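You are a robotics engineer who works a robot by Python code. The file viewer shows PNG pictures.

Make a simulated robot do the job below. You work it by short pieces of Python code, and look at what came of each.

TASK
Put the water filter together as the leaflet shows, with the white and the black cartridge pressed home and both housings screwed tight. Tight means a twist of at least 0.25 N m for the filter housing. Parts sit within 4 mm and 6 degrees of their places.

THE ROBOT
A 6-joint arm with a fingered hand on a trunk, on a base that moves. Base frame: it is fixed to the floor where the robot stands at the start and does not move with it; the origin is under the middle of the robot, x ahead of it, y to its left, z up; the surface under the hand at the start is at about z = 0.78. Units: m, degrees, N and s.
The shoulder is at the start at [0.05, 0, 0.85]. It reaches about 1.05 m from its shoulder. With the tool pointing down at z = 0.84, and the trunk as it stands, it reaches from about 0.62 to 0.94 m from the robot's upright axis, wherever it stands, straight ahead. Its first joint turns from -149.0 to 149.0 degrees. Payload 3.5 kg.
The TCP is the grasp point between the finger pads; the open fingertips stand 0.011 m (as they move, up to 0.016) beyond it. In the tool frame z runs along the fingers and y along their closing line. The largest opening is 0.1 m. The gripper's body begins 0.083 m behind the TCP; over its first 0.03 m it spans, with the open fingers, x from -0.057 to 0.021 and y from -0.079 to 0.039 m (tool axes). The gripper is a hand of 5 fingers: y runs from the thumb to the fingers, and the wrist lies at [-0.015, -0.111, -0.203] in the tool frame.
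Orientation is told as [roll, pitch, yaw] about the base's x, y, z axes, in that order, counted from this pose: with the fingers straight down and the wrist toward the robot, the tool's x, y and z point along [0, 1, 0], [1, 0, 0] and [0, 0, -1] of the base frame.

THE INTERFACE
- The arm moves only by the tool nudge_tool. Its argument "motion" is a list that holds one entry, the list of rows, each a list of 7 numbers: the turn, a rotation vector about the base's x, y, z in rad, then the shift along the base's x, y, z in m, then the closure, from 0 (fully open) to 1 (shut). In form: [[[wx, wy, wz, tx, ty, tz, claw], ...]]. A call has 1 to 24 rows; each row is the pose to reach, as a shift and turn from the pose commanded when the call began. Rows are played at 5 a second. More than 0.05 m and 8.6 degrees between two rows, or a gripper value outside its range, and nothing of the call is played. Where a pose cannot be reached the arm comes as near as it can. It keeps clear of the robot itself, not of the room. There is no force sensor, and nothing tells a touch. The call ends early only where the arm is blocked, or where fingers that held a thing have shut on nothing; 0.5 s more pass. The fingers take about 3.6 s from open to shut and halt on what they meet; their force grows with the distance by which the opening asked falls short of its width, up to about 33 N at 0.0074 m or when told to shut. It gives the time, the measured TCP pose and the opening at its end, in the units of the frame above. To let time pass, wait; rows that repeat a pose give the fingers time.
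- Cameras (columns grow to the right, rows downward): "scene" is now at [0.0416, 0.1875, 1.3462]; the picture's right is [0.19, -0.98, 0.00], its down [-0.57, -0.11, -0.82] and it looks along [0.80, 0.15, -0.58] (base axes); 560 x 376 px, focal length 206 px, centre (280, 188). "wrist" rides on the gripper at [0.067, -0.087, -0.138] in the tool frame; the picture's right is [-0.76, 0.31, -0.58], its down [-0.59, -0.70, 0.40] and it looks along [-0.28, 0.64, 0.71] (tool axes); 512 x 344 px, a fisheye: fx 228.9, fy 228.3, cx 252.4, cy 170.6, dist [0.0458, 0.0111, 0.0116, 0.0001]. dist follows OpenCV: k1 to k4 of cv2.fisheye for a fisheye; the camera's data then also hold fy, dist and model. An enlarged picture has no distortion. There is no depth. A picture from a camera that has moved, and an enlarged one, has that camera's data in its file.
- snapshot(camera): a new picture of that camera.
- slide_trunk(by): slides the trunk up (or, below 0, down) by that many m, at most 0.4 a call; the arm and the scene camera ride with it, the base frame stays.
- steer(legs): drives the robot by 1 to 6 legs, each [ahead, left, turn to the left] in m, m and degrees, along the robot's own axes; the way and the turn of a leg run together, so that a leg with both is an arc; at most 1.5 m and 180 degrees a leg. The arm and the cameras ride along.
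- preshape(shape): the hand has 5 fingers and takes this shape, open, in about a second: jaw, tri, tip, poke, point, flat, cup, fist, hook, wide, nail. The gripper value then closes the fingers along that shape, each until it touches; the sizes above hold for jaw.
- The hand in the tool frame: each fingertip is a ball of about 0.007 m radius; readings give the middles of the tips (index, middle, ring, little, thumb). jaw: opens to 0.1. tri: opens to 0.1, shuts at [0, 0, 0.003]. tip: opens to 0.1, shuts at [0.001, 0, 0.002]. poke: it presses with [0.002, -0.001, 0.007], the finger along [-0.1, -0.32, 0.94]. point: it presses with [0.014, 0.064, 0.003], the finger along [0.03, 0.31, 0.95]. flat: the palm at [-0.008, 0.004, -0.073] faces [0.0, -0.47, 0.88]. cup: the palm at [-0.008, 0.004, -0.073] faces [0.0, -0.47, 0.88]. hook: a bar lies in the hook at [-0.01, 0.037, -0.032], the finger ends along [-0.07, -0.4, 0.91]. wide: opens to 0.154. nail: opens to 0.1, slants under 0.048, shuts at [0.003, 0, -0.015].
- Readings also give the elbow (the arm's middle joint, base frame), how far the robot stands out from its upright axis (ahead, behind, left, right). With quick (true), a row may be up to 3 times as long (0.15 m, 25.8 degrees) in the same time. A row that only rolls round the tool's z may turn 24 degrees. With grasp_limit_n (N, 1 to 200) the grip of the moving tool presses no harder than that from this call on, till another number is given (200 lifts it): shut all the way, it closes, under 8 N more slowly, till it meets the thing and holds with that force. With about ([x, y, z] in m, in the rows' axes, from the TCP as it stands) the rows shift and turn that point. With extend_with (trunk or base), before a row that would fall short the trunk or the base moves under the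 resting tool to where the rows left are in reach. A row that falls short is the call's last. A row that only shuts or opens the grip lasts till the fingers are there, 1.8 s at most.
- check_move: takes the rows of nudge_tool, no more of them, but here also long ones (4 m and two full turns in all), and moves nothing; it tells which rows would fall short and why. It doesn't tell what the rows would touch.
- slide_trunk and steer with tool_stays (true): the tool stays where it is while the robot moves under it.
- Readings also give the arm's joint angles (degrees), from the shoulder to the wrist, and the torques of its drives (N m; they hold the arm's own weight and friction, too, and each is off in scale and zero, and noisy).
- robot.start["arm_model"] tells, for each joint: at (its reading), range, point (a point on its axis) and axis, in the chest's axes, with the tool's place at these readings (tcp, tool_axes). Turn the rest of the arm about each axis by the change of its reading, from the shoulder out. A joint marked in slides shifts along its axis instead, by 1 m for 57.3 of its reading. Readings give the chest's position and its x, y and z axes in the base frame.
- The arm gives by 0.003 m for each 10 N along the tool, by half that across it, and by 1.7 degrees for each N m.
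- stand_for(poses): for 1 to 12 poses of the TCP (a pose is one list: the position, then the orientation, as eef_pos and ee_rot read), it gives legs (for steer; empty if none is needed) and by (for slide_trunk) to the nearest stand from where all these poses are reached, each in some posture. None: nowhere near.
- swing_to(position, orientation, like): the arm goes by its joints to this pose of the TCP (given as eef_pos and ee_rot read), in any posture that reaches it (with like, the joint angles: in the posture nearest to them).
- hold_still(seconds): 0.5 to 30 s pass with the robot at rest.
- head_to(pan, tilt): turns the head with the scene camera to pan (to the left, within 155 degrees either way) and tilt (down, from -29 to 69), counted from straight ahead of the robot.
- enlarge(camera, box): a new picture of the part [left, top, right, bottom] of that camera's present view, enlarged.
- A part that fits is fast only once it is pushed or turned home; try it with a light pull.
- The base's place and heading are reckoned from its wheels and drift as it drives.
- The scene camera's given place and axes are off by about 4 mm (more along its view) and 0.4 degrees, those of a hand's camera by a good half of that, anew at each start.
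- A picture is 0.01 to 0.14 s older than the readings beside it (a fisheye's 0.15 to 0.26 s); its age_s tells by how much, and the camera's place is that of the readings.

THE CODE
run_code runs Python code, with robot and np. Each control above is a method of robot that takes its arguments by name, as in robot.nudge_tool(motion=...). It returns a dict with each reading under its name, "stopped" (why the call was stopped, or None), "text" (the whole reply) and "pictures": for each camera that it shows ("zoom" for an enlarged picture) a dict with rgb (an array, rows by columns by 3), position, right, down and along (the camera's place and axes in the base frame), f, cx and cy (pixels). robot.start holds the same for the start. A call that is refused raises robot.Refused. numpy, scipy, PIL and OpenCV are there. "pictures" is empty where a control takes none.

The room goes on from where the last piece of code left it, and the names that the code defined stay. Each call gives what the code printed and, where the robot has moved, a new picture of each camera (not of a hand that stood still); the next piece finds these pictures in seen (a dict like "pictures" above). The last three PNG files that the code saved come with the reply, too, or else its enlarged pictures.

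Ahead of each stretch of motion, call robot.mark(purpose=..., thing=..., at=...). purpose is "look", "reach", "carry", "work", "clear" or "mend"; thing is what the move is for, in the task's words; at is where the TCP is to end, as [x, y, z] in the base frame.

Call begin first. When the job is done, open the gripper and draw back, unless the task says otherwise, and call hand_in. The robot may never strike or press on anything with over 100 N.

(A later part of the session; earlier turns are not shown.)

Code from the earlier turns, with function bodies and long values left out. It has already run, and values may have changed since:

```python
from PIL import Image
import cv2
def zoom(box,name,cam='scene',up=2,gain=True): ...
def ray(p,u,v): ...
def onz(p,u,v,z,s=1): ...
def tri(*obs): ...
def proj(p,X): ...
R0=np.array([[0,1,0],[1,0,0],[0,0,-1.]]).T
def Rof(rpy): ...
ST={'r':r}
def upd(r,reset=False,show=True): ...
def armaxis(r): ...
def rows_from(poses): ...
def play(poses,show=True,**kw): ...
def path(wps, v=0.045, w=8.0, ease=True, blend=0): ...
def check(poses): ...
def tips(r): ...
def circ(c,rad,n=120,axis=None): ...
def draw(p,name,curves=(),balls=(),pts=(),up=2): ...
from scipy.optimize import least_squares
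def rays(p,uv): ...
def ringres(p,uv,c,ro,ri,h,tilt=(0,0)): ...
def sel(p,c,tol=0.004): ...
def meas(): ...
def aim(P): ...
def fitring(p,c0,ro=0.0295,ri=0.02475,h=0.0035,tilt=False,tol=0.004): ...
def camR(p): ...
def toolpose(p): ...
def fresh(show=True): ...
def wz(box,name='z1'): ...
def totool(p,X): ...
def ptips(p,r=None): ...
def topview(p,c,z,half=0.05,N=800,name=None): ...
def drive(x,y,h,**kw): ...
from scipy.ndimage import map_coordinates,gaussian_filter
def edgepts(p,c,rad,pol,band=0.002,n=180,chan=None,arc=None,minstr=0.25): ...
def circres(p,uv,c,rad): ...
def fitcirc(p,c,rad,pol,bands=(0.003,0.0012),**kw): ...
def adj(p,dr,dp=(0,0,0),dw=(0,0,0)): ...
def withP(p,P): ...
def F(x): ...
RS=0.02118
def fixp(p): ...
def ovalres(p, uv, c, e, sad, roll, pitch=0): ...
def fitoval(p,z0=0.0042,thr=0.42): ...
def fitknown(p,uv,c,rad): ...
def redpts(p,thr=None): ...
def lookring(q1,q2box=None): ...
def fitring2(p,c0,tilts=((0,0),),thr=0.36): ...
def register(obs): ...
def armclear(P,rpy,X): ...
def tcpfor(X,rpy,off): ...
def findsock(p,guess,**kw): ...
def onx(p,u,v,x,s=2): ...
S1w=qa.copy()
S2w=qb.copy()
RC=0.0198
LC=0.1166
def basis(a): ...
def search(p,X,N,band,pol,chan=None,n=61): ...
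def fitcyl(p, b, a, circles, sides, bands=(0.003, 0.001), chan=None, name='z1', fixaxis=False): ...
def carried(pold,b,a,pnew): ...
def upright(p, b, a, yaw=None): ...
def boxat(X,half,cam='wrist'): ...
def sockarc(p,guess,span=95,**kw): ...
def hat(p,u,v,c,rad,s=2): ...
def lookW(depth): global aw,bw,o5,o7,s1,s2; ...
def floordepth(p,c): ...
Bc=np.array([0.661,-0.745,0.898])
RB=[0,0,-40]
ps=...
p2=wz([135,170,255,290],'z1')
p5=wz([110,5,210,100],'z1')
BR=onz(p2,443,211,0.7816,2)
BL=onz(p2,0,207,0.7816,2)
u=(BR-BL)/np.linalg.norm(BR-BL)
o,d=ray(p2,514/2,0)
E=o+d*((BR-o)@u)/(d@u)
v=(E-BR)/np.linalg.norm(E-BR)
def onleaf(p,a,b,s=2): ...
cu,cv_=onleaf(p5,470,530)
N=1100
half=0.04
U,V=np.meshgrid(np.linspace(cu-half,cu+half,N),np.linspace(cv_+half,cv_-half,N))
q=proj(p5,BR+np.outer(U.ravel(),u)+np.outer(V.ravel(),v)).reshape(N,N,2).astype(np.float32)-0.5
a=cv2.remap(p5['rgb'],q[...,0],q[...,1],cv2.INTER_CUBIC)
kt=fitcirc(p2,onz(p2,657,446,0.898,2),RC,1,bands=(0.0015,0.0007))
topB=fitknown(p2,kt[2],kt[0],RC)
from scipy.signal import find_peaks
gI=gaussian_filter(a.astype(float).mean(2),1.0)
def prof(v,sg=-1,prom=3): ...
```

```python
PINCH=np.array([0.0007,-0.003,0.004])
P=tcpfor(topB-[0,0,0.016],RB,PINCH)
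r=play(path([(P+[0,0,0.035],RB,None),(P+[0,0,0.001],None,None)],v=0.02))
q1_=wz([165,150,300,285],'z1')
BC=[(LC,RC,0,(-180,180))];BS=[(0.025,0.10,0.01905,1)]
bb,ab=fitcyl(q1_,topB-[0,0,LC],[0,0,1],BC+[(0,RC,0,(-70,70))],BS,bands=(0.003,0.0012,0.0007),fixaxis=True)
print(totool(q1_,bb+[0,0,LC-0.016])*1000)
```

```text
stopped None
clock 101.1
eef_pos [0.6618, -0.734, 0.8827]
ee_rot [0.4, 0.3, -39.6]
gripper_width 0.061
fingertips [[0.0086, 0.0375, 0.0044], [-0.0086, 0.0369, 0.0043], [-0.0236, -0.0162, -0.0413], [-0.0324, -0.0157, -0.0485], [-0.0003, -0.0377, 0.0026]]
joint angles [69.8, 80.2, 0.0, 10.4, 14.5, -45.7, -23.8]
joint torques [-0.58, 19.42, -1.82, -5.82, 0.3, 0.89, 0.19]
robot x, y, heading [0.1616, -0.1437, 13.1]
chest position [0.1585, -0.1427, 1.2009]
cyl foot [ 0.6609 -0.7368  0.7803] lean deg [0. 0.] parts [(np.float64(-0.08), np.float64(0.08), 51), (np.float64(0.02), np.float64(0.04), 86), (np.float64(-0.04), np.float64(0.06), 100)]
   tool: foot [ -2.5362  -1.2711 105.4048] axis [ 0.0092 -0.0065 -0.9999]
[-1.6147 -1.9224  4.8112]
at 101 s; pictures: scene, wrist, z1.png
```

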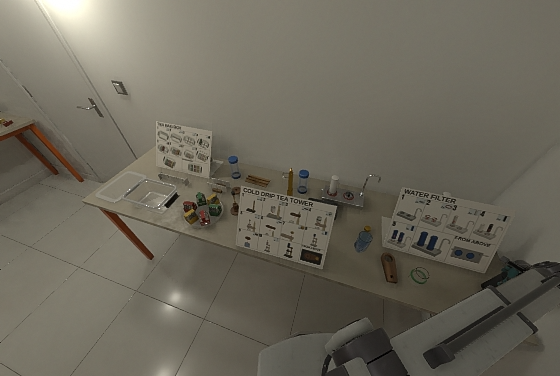

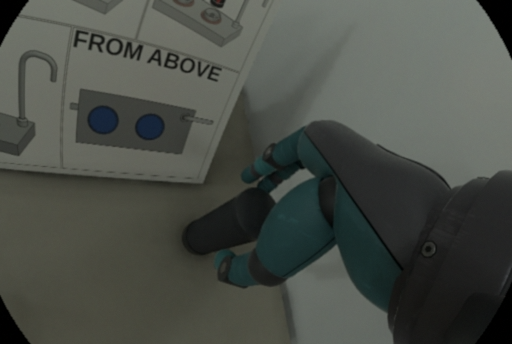

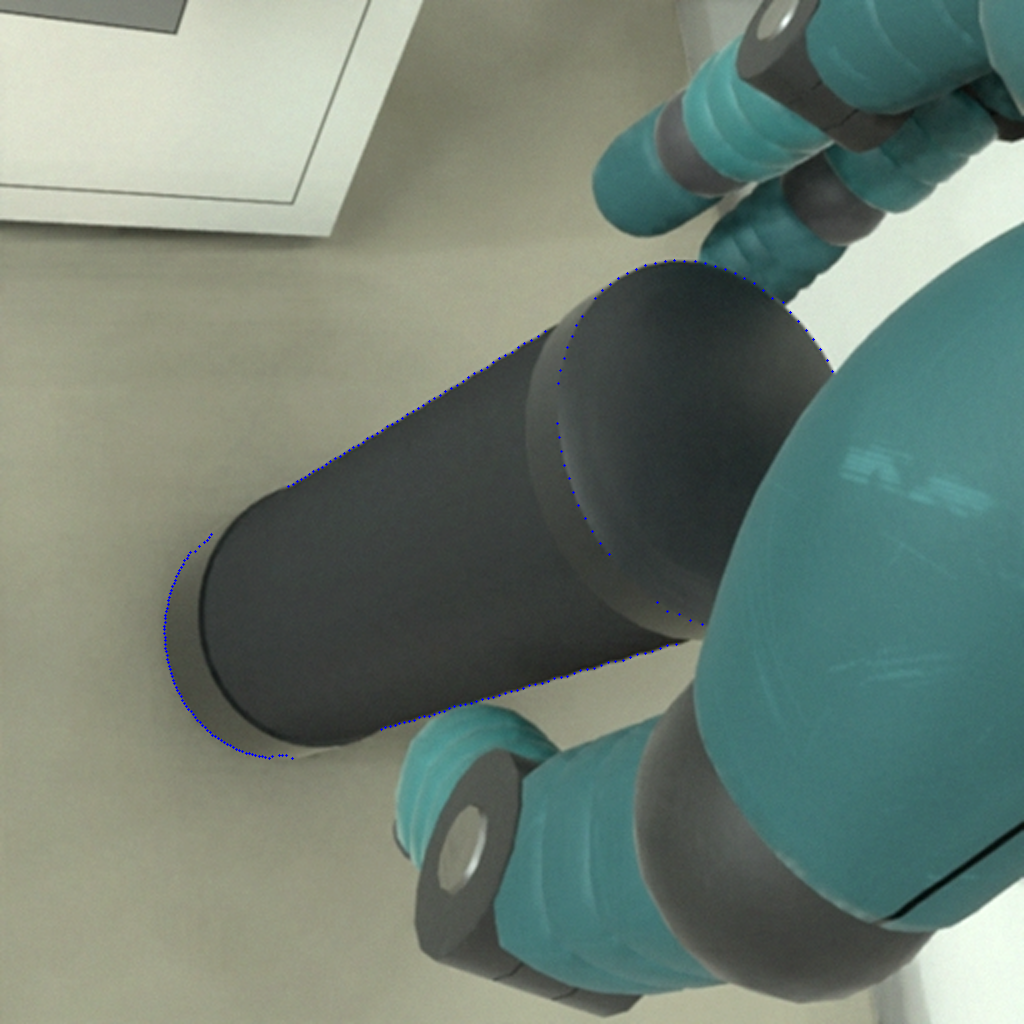

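```python
P=tcpfor(bb+[0,0,LC-0.016],RB,PINCH+[-0.0004,0,0]);R=ST['R']
r=play([(P,R,0.48),(P,R,1.0),(P,R,1.0)],grasp_limit_n=20,show=False);print(r['gripper_width'],r['fingertips'])
robot.mark(purpose="carry", thing="black cartridge", at=[S2w[0],S2w[1],0.917])
if 0.02<r['gripper_width']<0.045:
    r=play([(P+[0,0,z],R,1.0) for z in (0.005,0.018,0.045,0.08,0.12,0.15)])
q2_=wz([165,150,300,285],'z1')
BC=[(LC,RC,0,(-180,180)),(0,RC,0,(-70,70))]
bb,ab=fitcyl(q2_,ST['P']+ST['R'].apply(R0@[0.0003,-0.0035,0.1046]),[0,0,1],BC,BS,bands=(0.004,0.002,0.001,0.0007))
```

```text
0.0274 [[0.0087, 0.0169, 0.0047], [-0.0077, 0.0177, 0.0035], [-0.0223, -0.019, -0.0491], [-0.0316, -0.0179, -0.0584], [0.0002, -0.028, 0.0031]]
stopped None
clock 105.8
eef_pos [0.6599, -0.7382, 1.0312]
ee_rot [0.4, 0.3, -39.7]
gripper_width 0.0264
fingertips [[0.0094, 0.0175, 0.0037], [-0.0091, 0.018, 0.0021], [-0.023, -0.019, -0.0547], [-0.0321, -0.0172, -0.0625], [0.0002, -0.028, 0.0031]]
joint angles [69.9, 93.1, 0.0, 10.0, 12.2, -58.3, -20.2]
joint torques [0.42, 20.17, -1.86, 0.25, 0.47, 0.87, 0.1]
robot x, y, heading [0.1616, -0.1437, 13.1]
chest position [0.1586, -0.1428, 1.2009]
cyl foot [ 0.661  -0.736   0.9312] lean deg [-1.4408  0.741 ] parts [(np.float64(0.01), np.float64(0.06), 60), (np.float64(0.0), np.float64(0.02), 90), (np.float64(-0.01), np.float64(0.02), 79)]
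   tool: foot [  0.1998  -2.74   103.7316] axis [ 0.0018 -0.0343 -0.9994]
at 106 s; pictures: scene, wrist, z1.png
```

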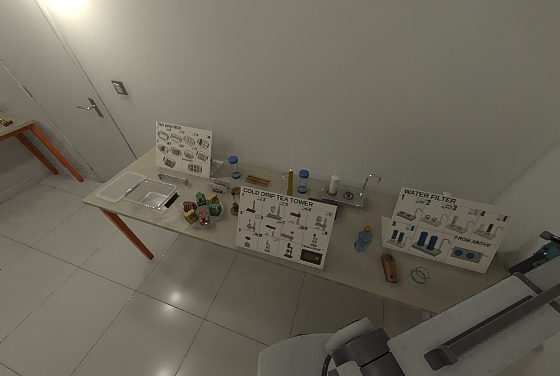

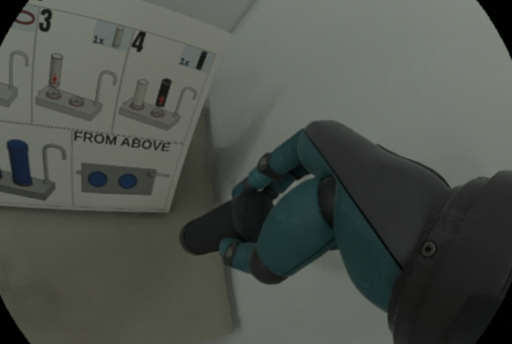

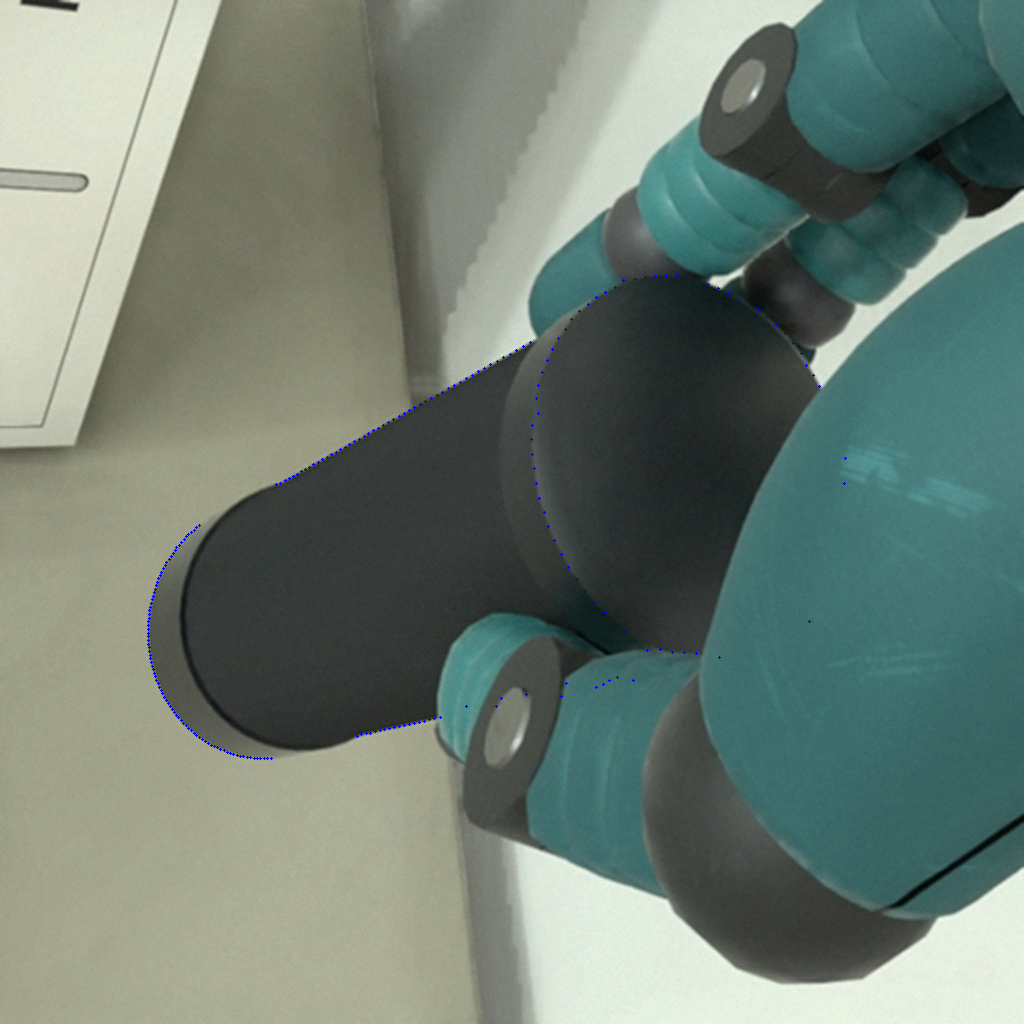

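```python
S2w=np.array([1.0366,-0.1748,0.826])
Rg,off=upright(q2_,bb,ab,20);Pg=S2w+[0,0,0.022]-off
ps=path([([0.675,-0.72,1.14],None,None),([0.78,-0.60,1.21],[0,-0.5,-27],None),([0.95,-0.33,1.21],[0,-1,0],None),([1.03,-0.19,1.16],Rg,None),(Pg+[0,0,0.12],None,None),(Pg,None,None)],v=0.045,blend=1)
print(len(ps));check(ps)
r=play(ps)
q3_=wz([150,150,300,300],'z1')
bb,ab=fitcyl(q3_,*carried(q2_,bb,ab,q3_),BC,BS,bands=(0.002,0.001,0.0007))
q4_=wz(boxat(S2w,40),'z2')
zoom(boxat(S2w+[0,0,0.05],28,'scene'),'z3');
```

```text
23
every row is in reach
fingertips at the last pose, as now bent (base frame): [[1.052, -0.157, 0.944], [1.06, -0.174, 0.945], [1.031, -0.199, 1.005], [1.037, -0.207, 1.013], [1.013, -0.182, 0.947]]
stopped None
clock 111.4
eef_pos [1.0396, -0.1722, 0.9481]
ee_rot [-0.3, 1.9, 20.0]
gripper_width 0.0261
fingertips [[0.0084, 0.0173, 0.0043], [-0.0099, 0.0177, 0.0027], [-0.023, -0.019, -0.0547], [-0.0321, -0.0172, -0.0625], [0.0002, -0.028, 0.0031]]
joint angles [20.0, 86.4, 0.0, 15.1, 18.0, -55.6, -33.1]
joint torques [-0.13, 21.89, -2.02, -3.29, 0.56, 0.88, 0.12]
robot x, y, heading [0.1616, -0.1437, 13.1]
chest position [0.1608, -0.1416, 1.1994]
cyl foot [ 1.0371 -0.1764  0.8479] lean deg [-0.1984  0.6272] parts [(np.float64(0.03), np.float64(0.06), 59), (np.float64(0.01), np.float64(0.03), 80), (np.float64(-0.02), np.float64(0.03), 76)]
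   tool: foot [ -0.8348  -2.9651 103.8353] axis [ 0.0071 -0.0321 -0.9995]
at 111 s; pictures: scene, wrist, z1.png, z2.png, z3.png
```

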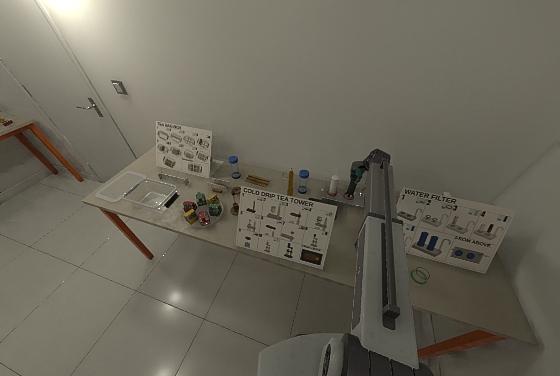

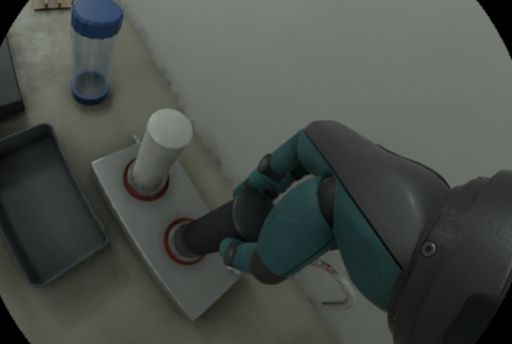

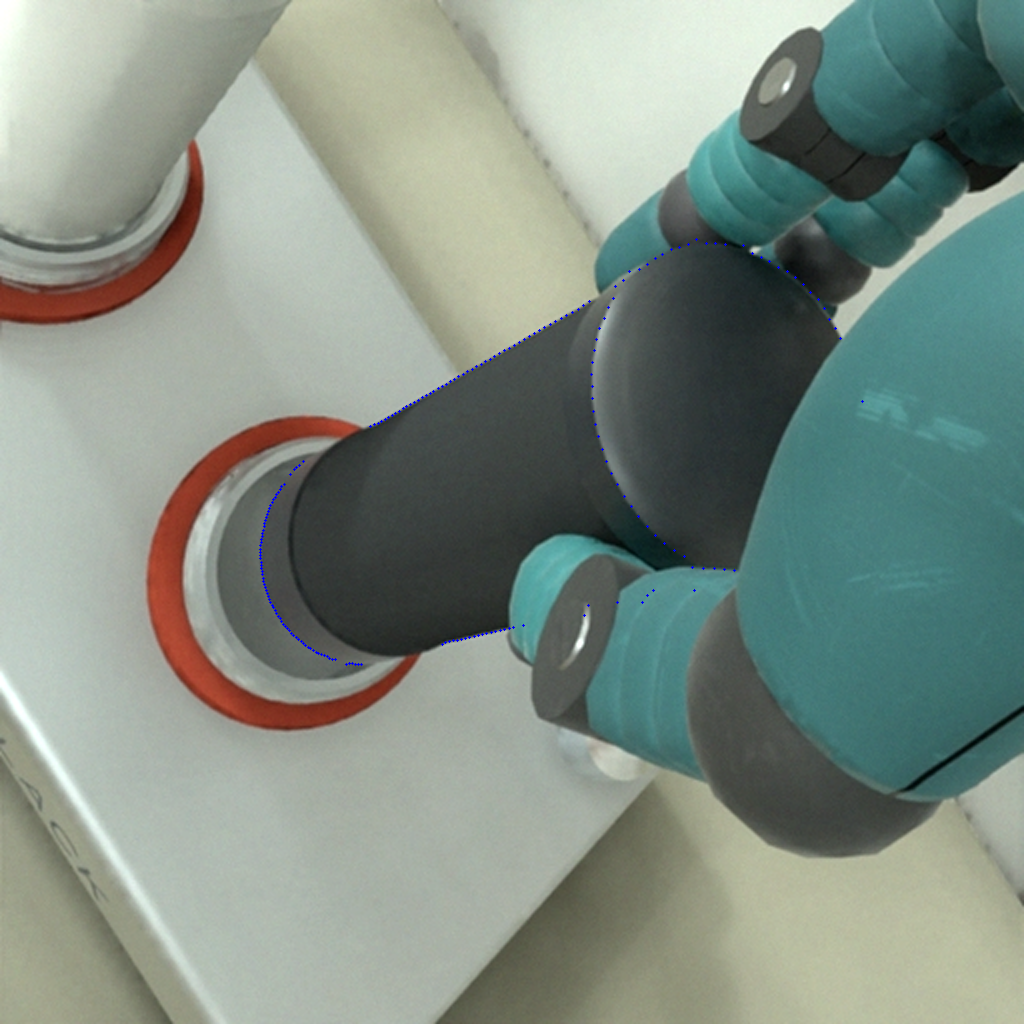

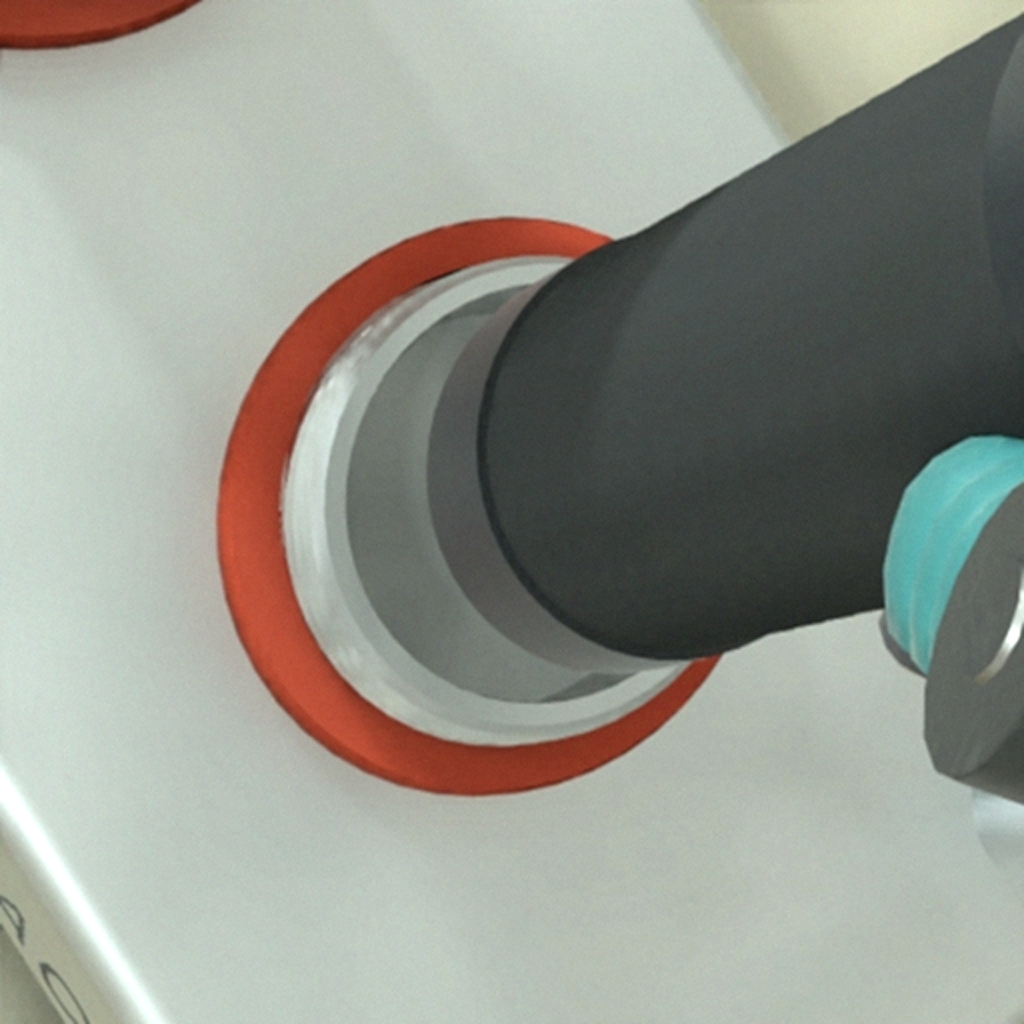

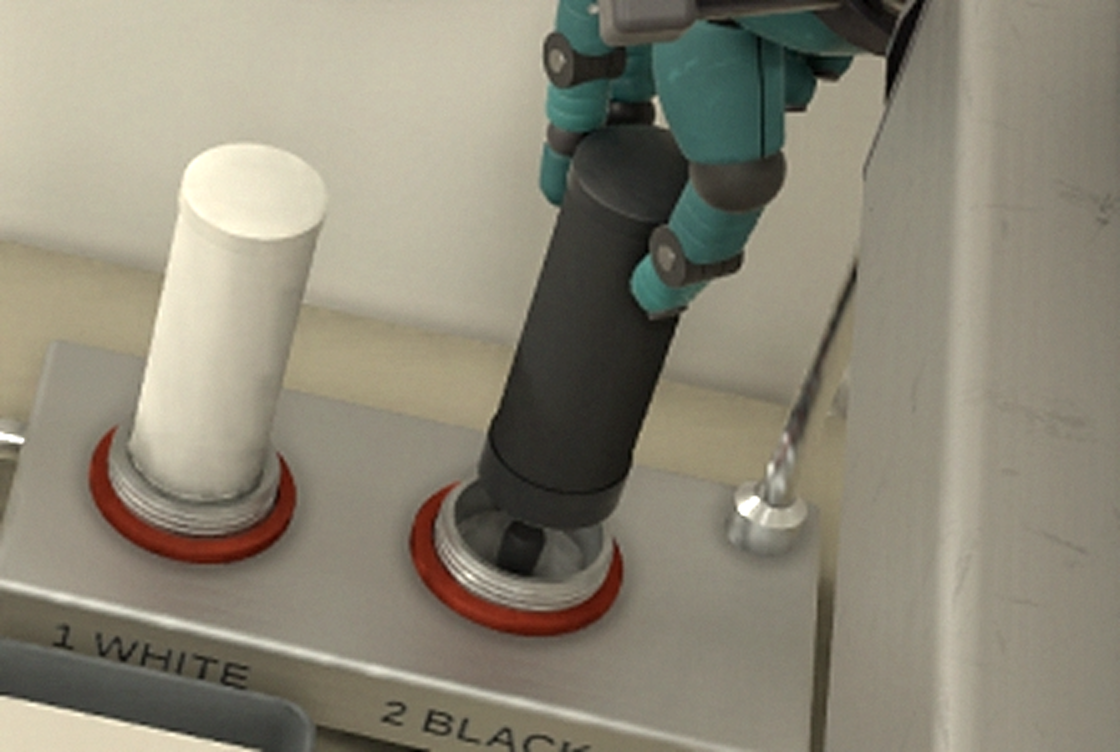

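```python
def from3(p,pts,rad,z0,s=2):
    uv=np.array(pts,float)/s;c=onz(p,*uv.mean(0),z0)
    return least_squares(lambda x:1000*np.r_[circres(p,uv,x,rad),0.02*(x[2]-z0)],c+[0.01,0,0],x_scale=0.001).x
g=from3(q4_,[(346,500),(440,320),(530,702),(400,643),(600,688),(500,290)],RS,0.828);print(g)
s2,uv=sockarc(q4_,g,90);draw(q4_,'z2',pts=uv);print((bb-s2)*1000)
Rg,off=upright(q3_,bb,ab);Pg=s2+[0,0,0.004]-off
r=play(path([(Pg,Rg,None)],v=0.008))
def sockauto(p,guess,span=75,search=(-0.002,0,0.002)):
    import io,contextlib;best=None
    for dx in search:
      for dy in search:
        try:
            with contextlib.redirect_stdout(io.StringIO()): c,uv=sockarc(p,guess+[dx,dy,0],span)
        except Exception: continue
        e=np.mean(np.minimum(abs(circres(p,uv,c,RS)),0.0003))*1000+max(0,abs(c[2]-guess[2])-0.004)*100+(180-len(uv))*0.001
        if best is None or e<best[0]: best=(e,c,uv)
    print('socket',best[1],round(best[0],3));return best[1],best[2]
q5_=wz([150,150,300,300],'z1');bb,ab=fitcyl(q5_,*carried(q3_,bb,ab,q5_),BC,BS,bands=(0.001,0.0007))
q4_=wz(boxat(S2w,40),'z2');s2,uv=sockauto(q4_,s2);draw(q4_,'z2',pts=uv);print((bb-s2)*1000)
zoom(boxat(S2w+[0,0,0.05],28,'scene'),'z3');
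```

```text
[ 1.0373 -0.1762  0.8266]
circle [ 1.0374 -0.1763  0.8266] r 0.02135 res 0.015 n 180
known-size circle [ 1.0366 -0.176   0.8287] 0.014960651883860754
[ 0.4786 -0.359  19.2024]
stopped None
clock 112.3
eef_pos [1.0386, -0.1735, 0.9333]
ee_rot [0.6, 1.8, 20.3]
gripper_width 0.0261
fingertips [[0.0084, 0.0173, 0.0043], [-0.0099, 0.0177, 0.0027], [-0.023, -0.019, -0.0547], [-0.0321, -0.0172, -0.0625], [0.0002, -0.028, 0.0031]]
joint angles [20.4, 85.3, 0.0, 15.3, 19.5, -55.1, -34.3]
joint torques [-0.21, 22.76, -1.89, -3.51, 0.58, 0.89, 0.14]
robot x, y, heading [0.1616, -0.1437, 13.1]
chest position [0.1608, -0.1416, 1.1994]
cyl foot [ 1.0366 -0.1756  0.8327] lean deg [ 0.0207 -0.2202] parts [(np.float64(0.02), np.float64(0.05), 56), (np.float64(0.02), np.float64(0.06), 82), (np.float64(-0.02), np.float64(0.04), 85)]
   tool: foot [ -0.8083  -2.9967 103.8056] axis [ 0.0069 -0.032  -0.9995]
socket [ 1.0367 -0.1748  0.826 ] 0.016
[-0.1042 -0.8636  6.7267]
at 112 s; pictures: scene, wrist, z1.png, z2.png, z3.png
```

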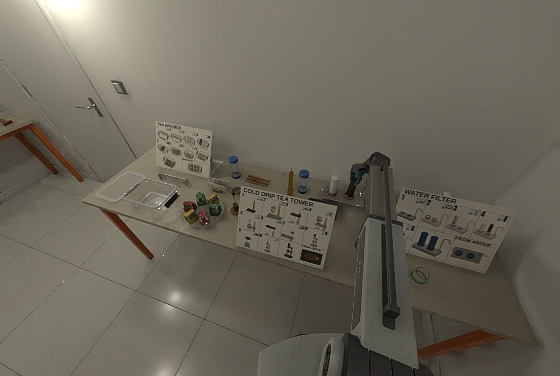

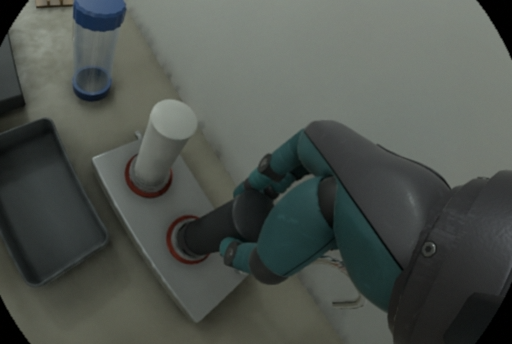

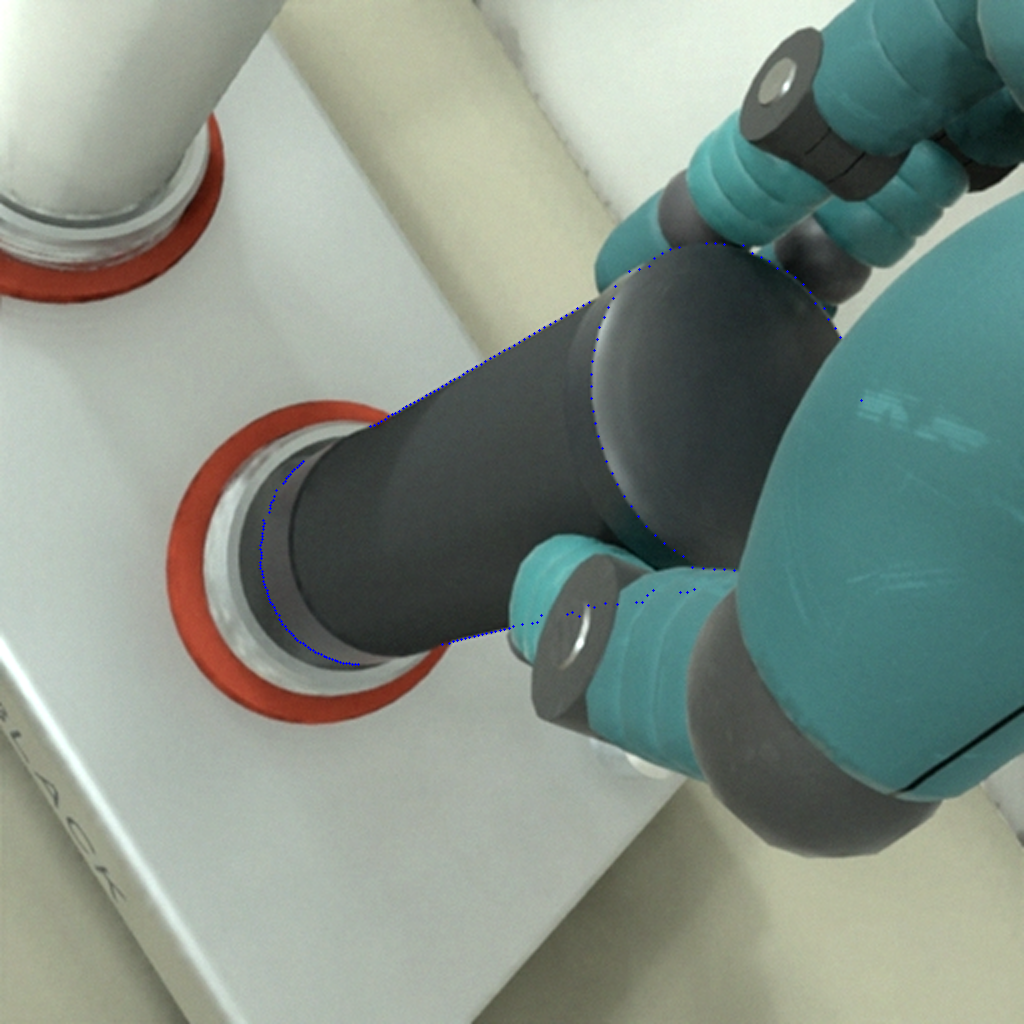

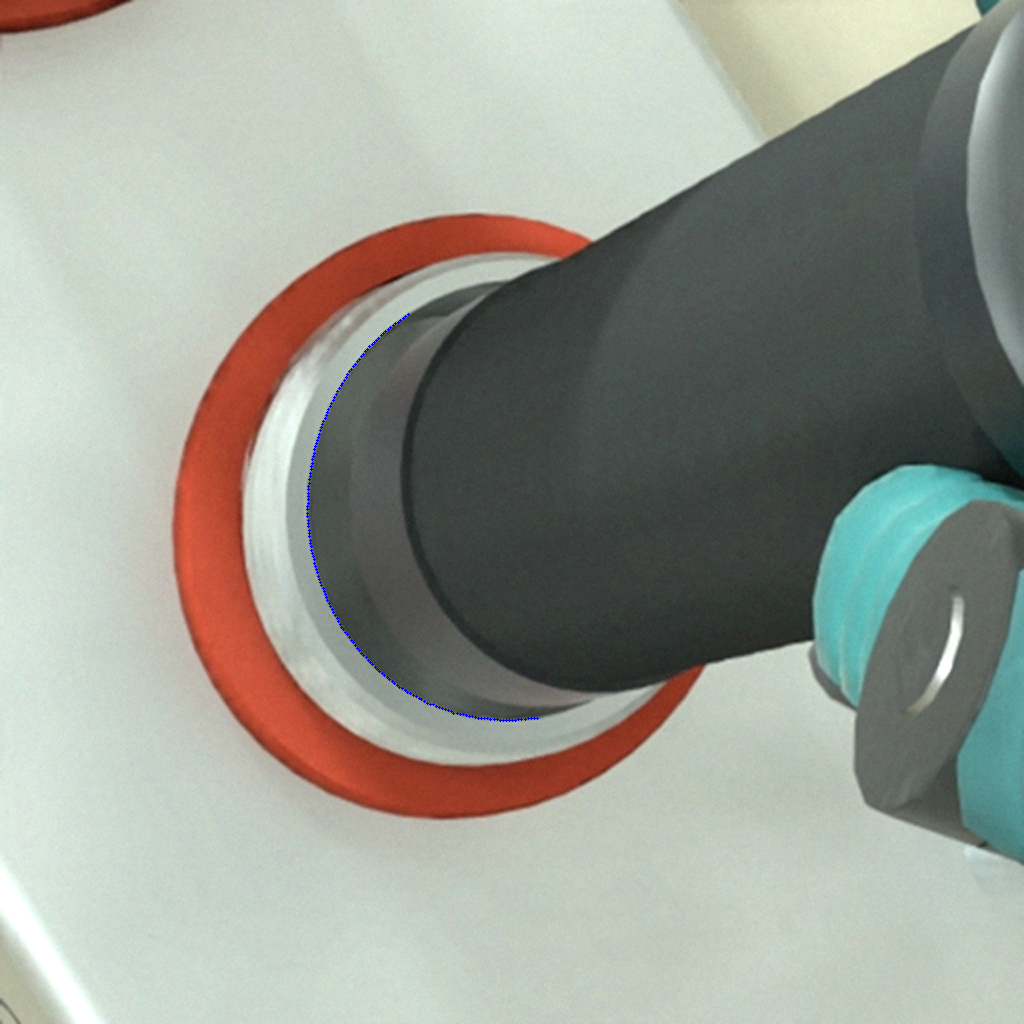

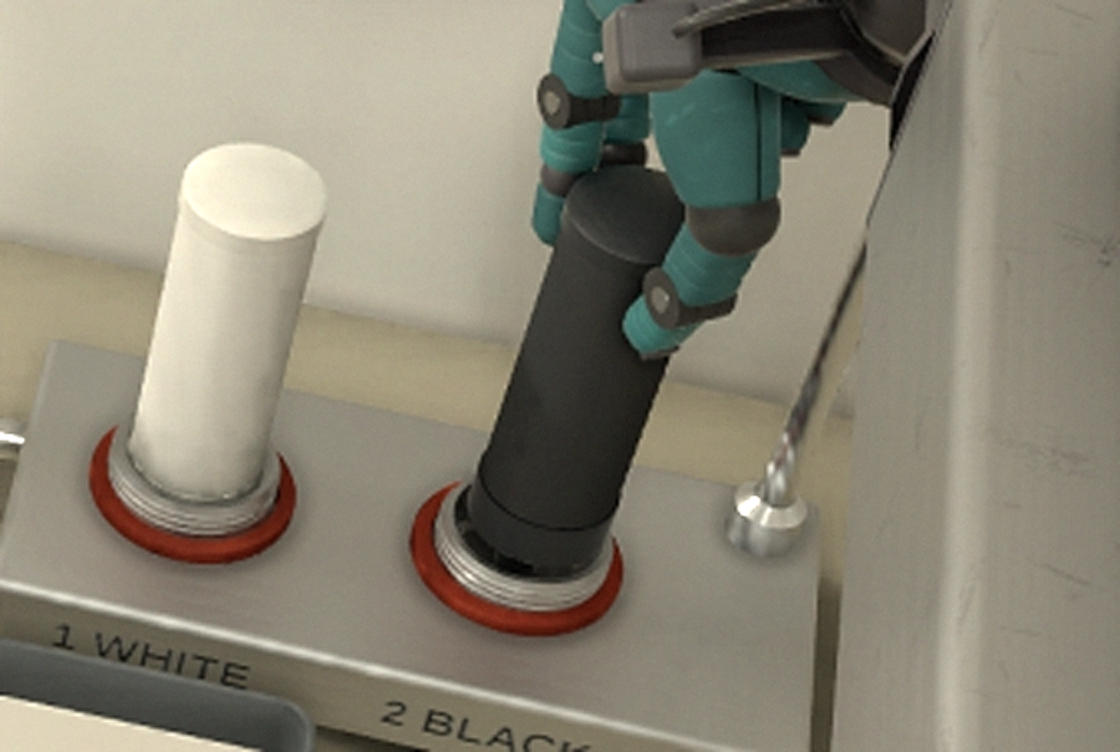

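```python
robot.mark(purpose="work", thing="black cartridge", at=list(ST['P']-[0,0,0.021]))
P=ST['P']+[0.0001,0.0005,0];R=ST['R']
r=play([(P-[0,0,z],R,1.0) for z in (0.002,0.005,0.008,0.011,0.014,0.016)])
def lookB(dz=0):
    global q5_,bb,ab,s2,q4_
    old=q5_;q5_=wz([150,150,300,300],'z1');bb,ab=fitcyl(q5_,*carried(old,bb,ab,q5_),[BC[0]],[(0.025,0.10,0.01905,1)],bands=(0.002,0.001,0.0007))
    q4_=wz(boxat(S2w,40),'z2');s2,uv=sockauto(q4_,np.r_[bb[:2],s2[2]+dz]);draw(q4_,'z2',pts=uv);print('foot-socket',(bb-s2)*1000,'top',(bb+ab*LC-s2)*1000)
    zoom(boxat(S2w+[0,0,0.05],28,'scene'),'z3')
lookB(-0.001)
```

```text
stopped None
clock 113.8
eef_pos [1.0389, -0.1719, 0.921]
ee_rot [0.5, 1.7, 20.2]
gripper_width 0.0261
fingertips [[0.0084, 0.0173, 0.0043], [-0.0099, 0.0177, 0.0027], [-0.023, -0.019, -0.0547], [-0.0321, -0.0172, -0.0625], [0.0002, -0.028, 0.0031]]
joint angles [20.3, 84.3, 0.0, 15.3, 19.8, -54.1, -34.7]
joint torques [-0.06, 18.15, -1.9, -3.89, 0.26, 0.44, 0.06]
robot x, y, heading [0.1616, -0.1437, 13.1]
chest position [0.1603, -0.1415, 1.1995]
cyl foot [ 1.0369 -0.1749  0.8176] lean deg [-0.1907 -0.3668] parts [(np.float64(0.0), np.float64(0.05), 58), (np.float64(0.0), np.float64(0.02), 80)]
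   tool: foot [ -0.6253  -2.7689 102.9285] axis [ 0.0057 -0.0362 -0.9993]
socket [ 1.0367 -0.1747  0.8224] 0.019
foot-socket [ 0.1419 -0.1641 -4.803 ] top [ -0.2462  -0.9106 111.794 ]
at 114 s; pictures: scene, wrist, z1.png, z2.png, z3.png
```

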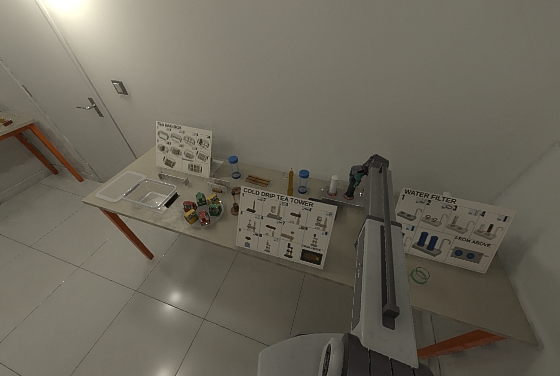

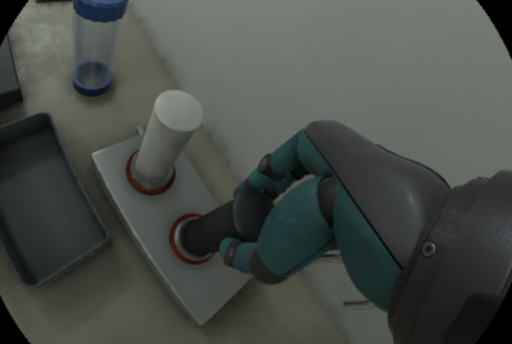

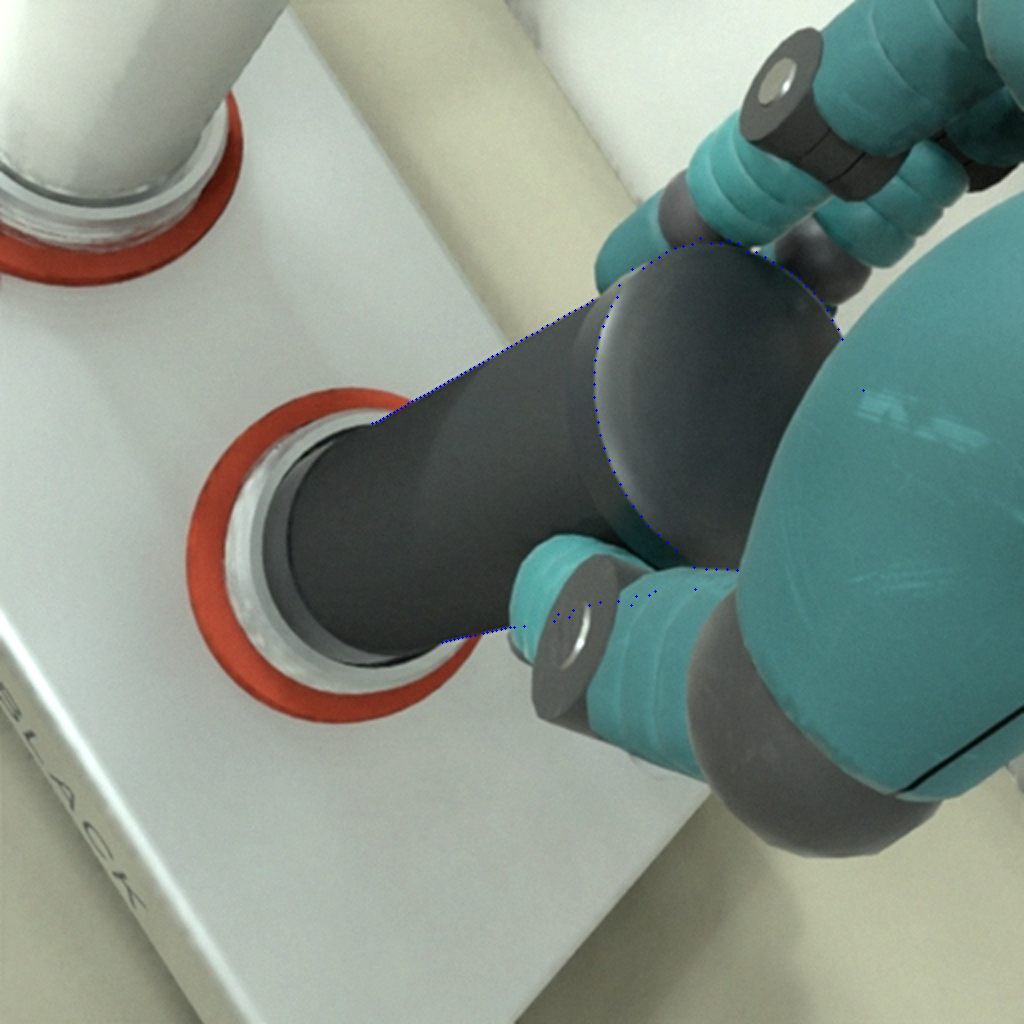

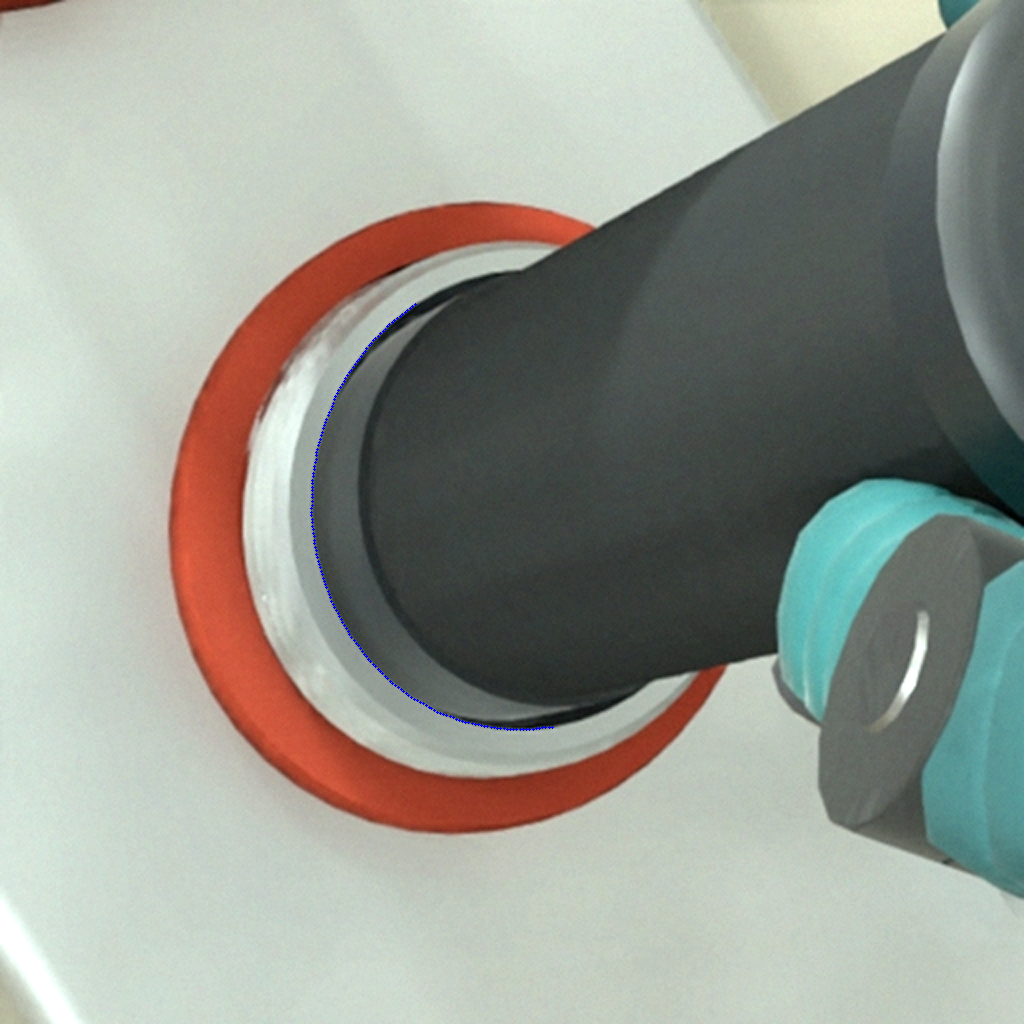

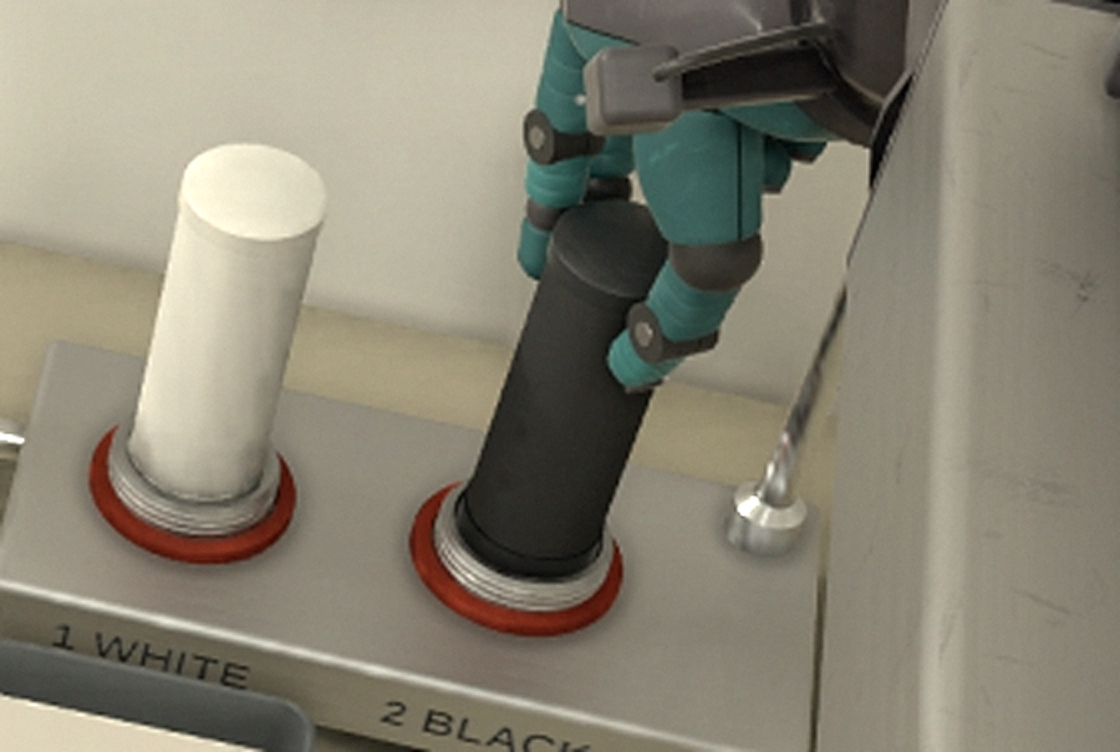

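```python
P=ST['P']+[0.0003,0.0004,0]
r=play([(P-[0,0,z],R,1.0) for z in np.linspace(0.003,0.025,9)],grasp_limit_n=30)
lookB(-0.012)
```

```text
stopped None
clock 115.9
eef_pos [1.0401, -0.1715, 0.9091]
ee_rot [0.5, 1.5, 20.0]
gripper_width 0.0254
fingertips [[0.0064, 0.0161, 0.0039], [-0.0077, 0.0163, 0.0024], [-0.023, -0.019, -0.0547], [-0.0321, -0.0172, -0.0625], [0.0017, -0.0295, 0.002]]
joint angles [20.2, 83.3, 0.0, 15.6, 19.7, -53.0, -34.7]
joint torques [-0.98, -9.58, -1.8, -0.03, -1.15, -2.18, -0.23]
robot x, y, heading [0.1616, -0.1437, 13.1]
chest position [0.1551, -0.1422, 1.2005]
cyl foot [ 1.0358 -0.1746  0.7954] lean deg [-0.0348  0.0263] parts [(np.float64(0.0), np.float64(0.05), 57), (np.float64(0.0), np.float64(0.04), 77)]
   tool: foot [  0.0931  -4.4238 100.1593] axis [ 0.0078 -0.0295 -0.9995]
socket [ 1.0358 -0.1746  0.8091] 0.025
foot-socket [ -0.076   -0.0636 -13.6831] top [ -0.1468  -0.0101 102.9169]
at 116 s; pictures: scene, wrist, z1.png, z2.png, z3.png
```

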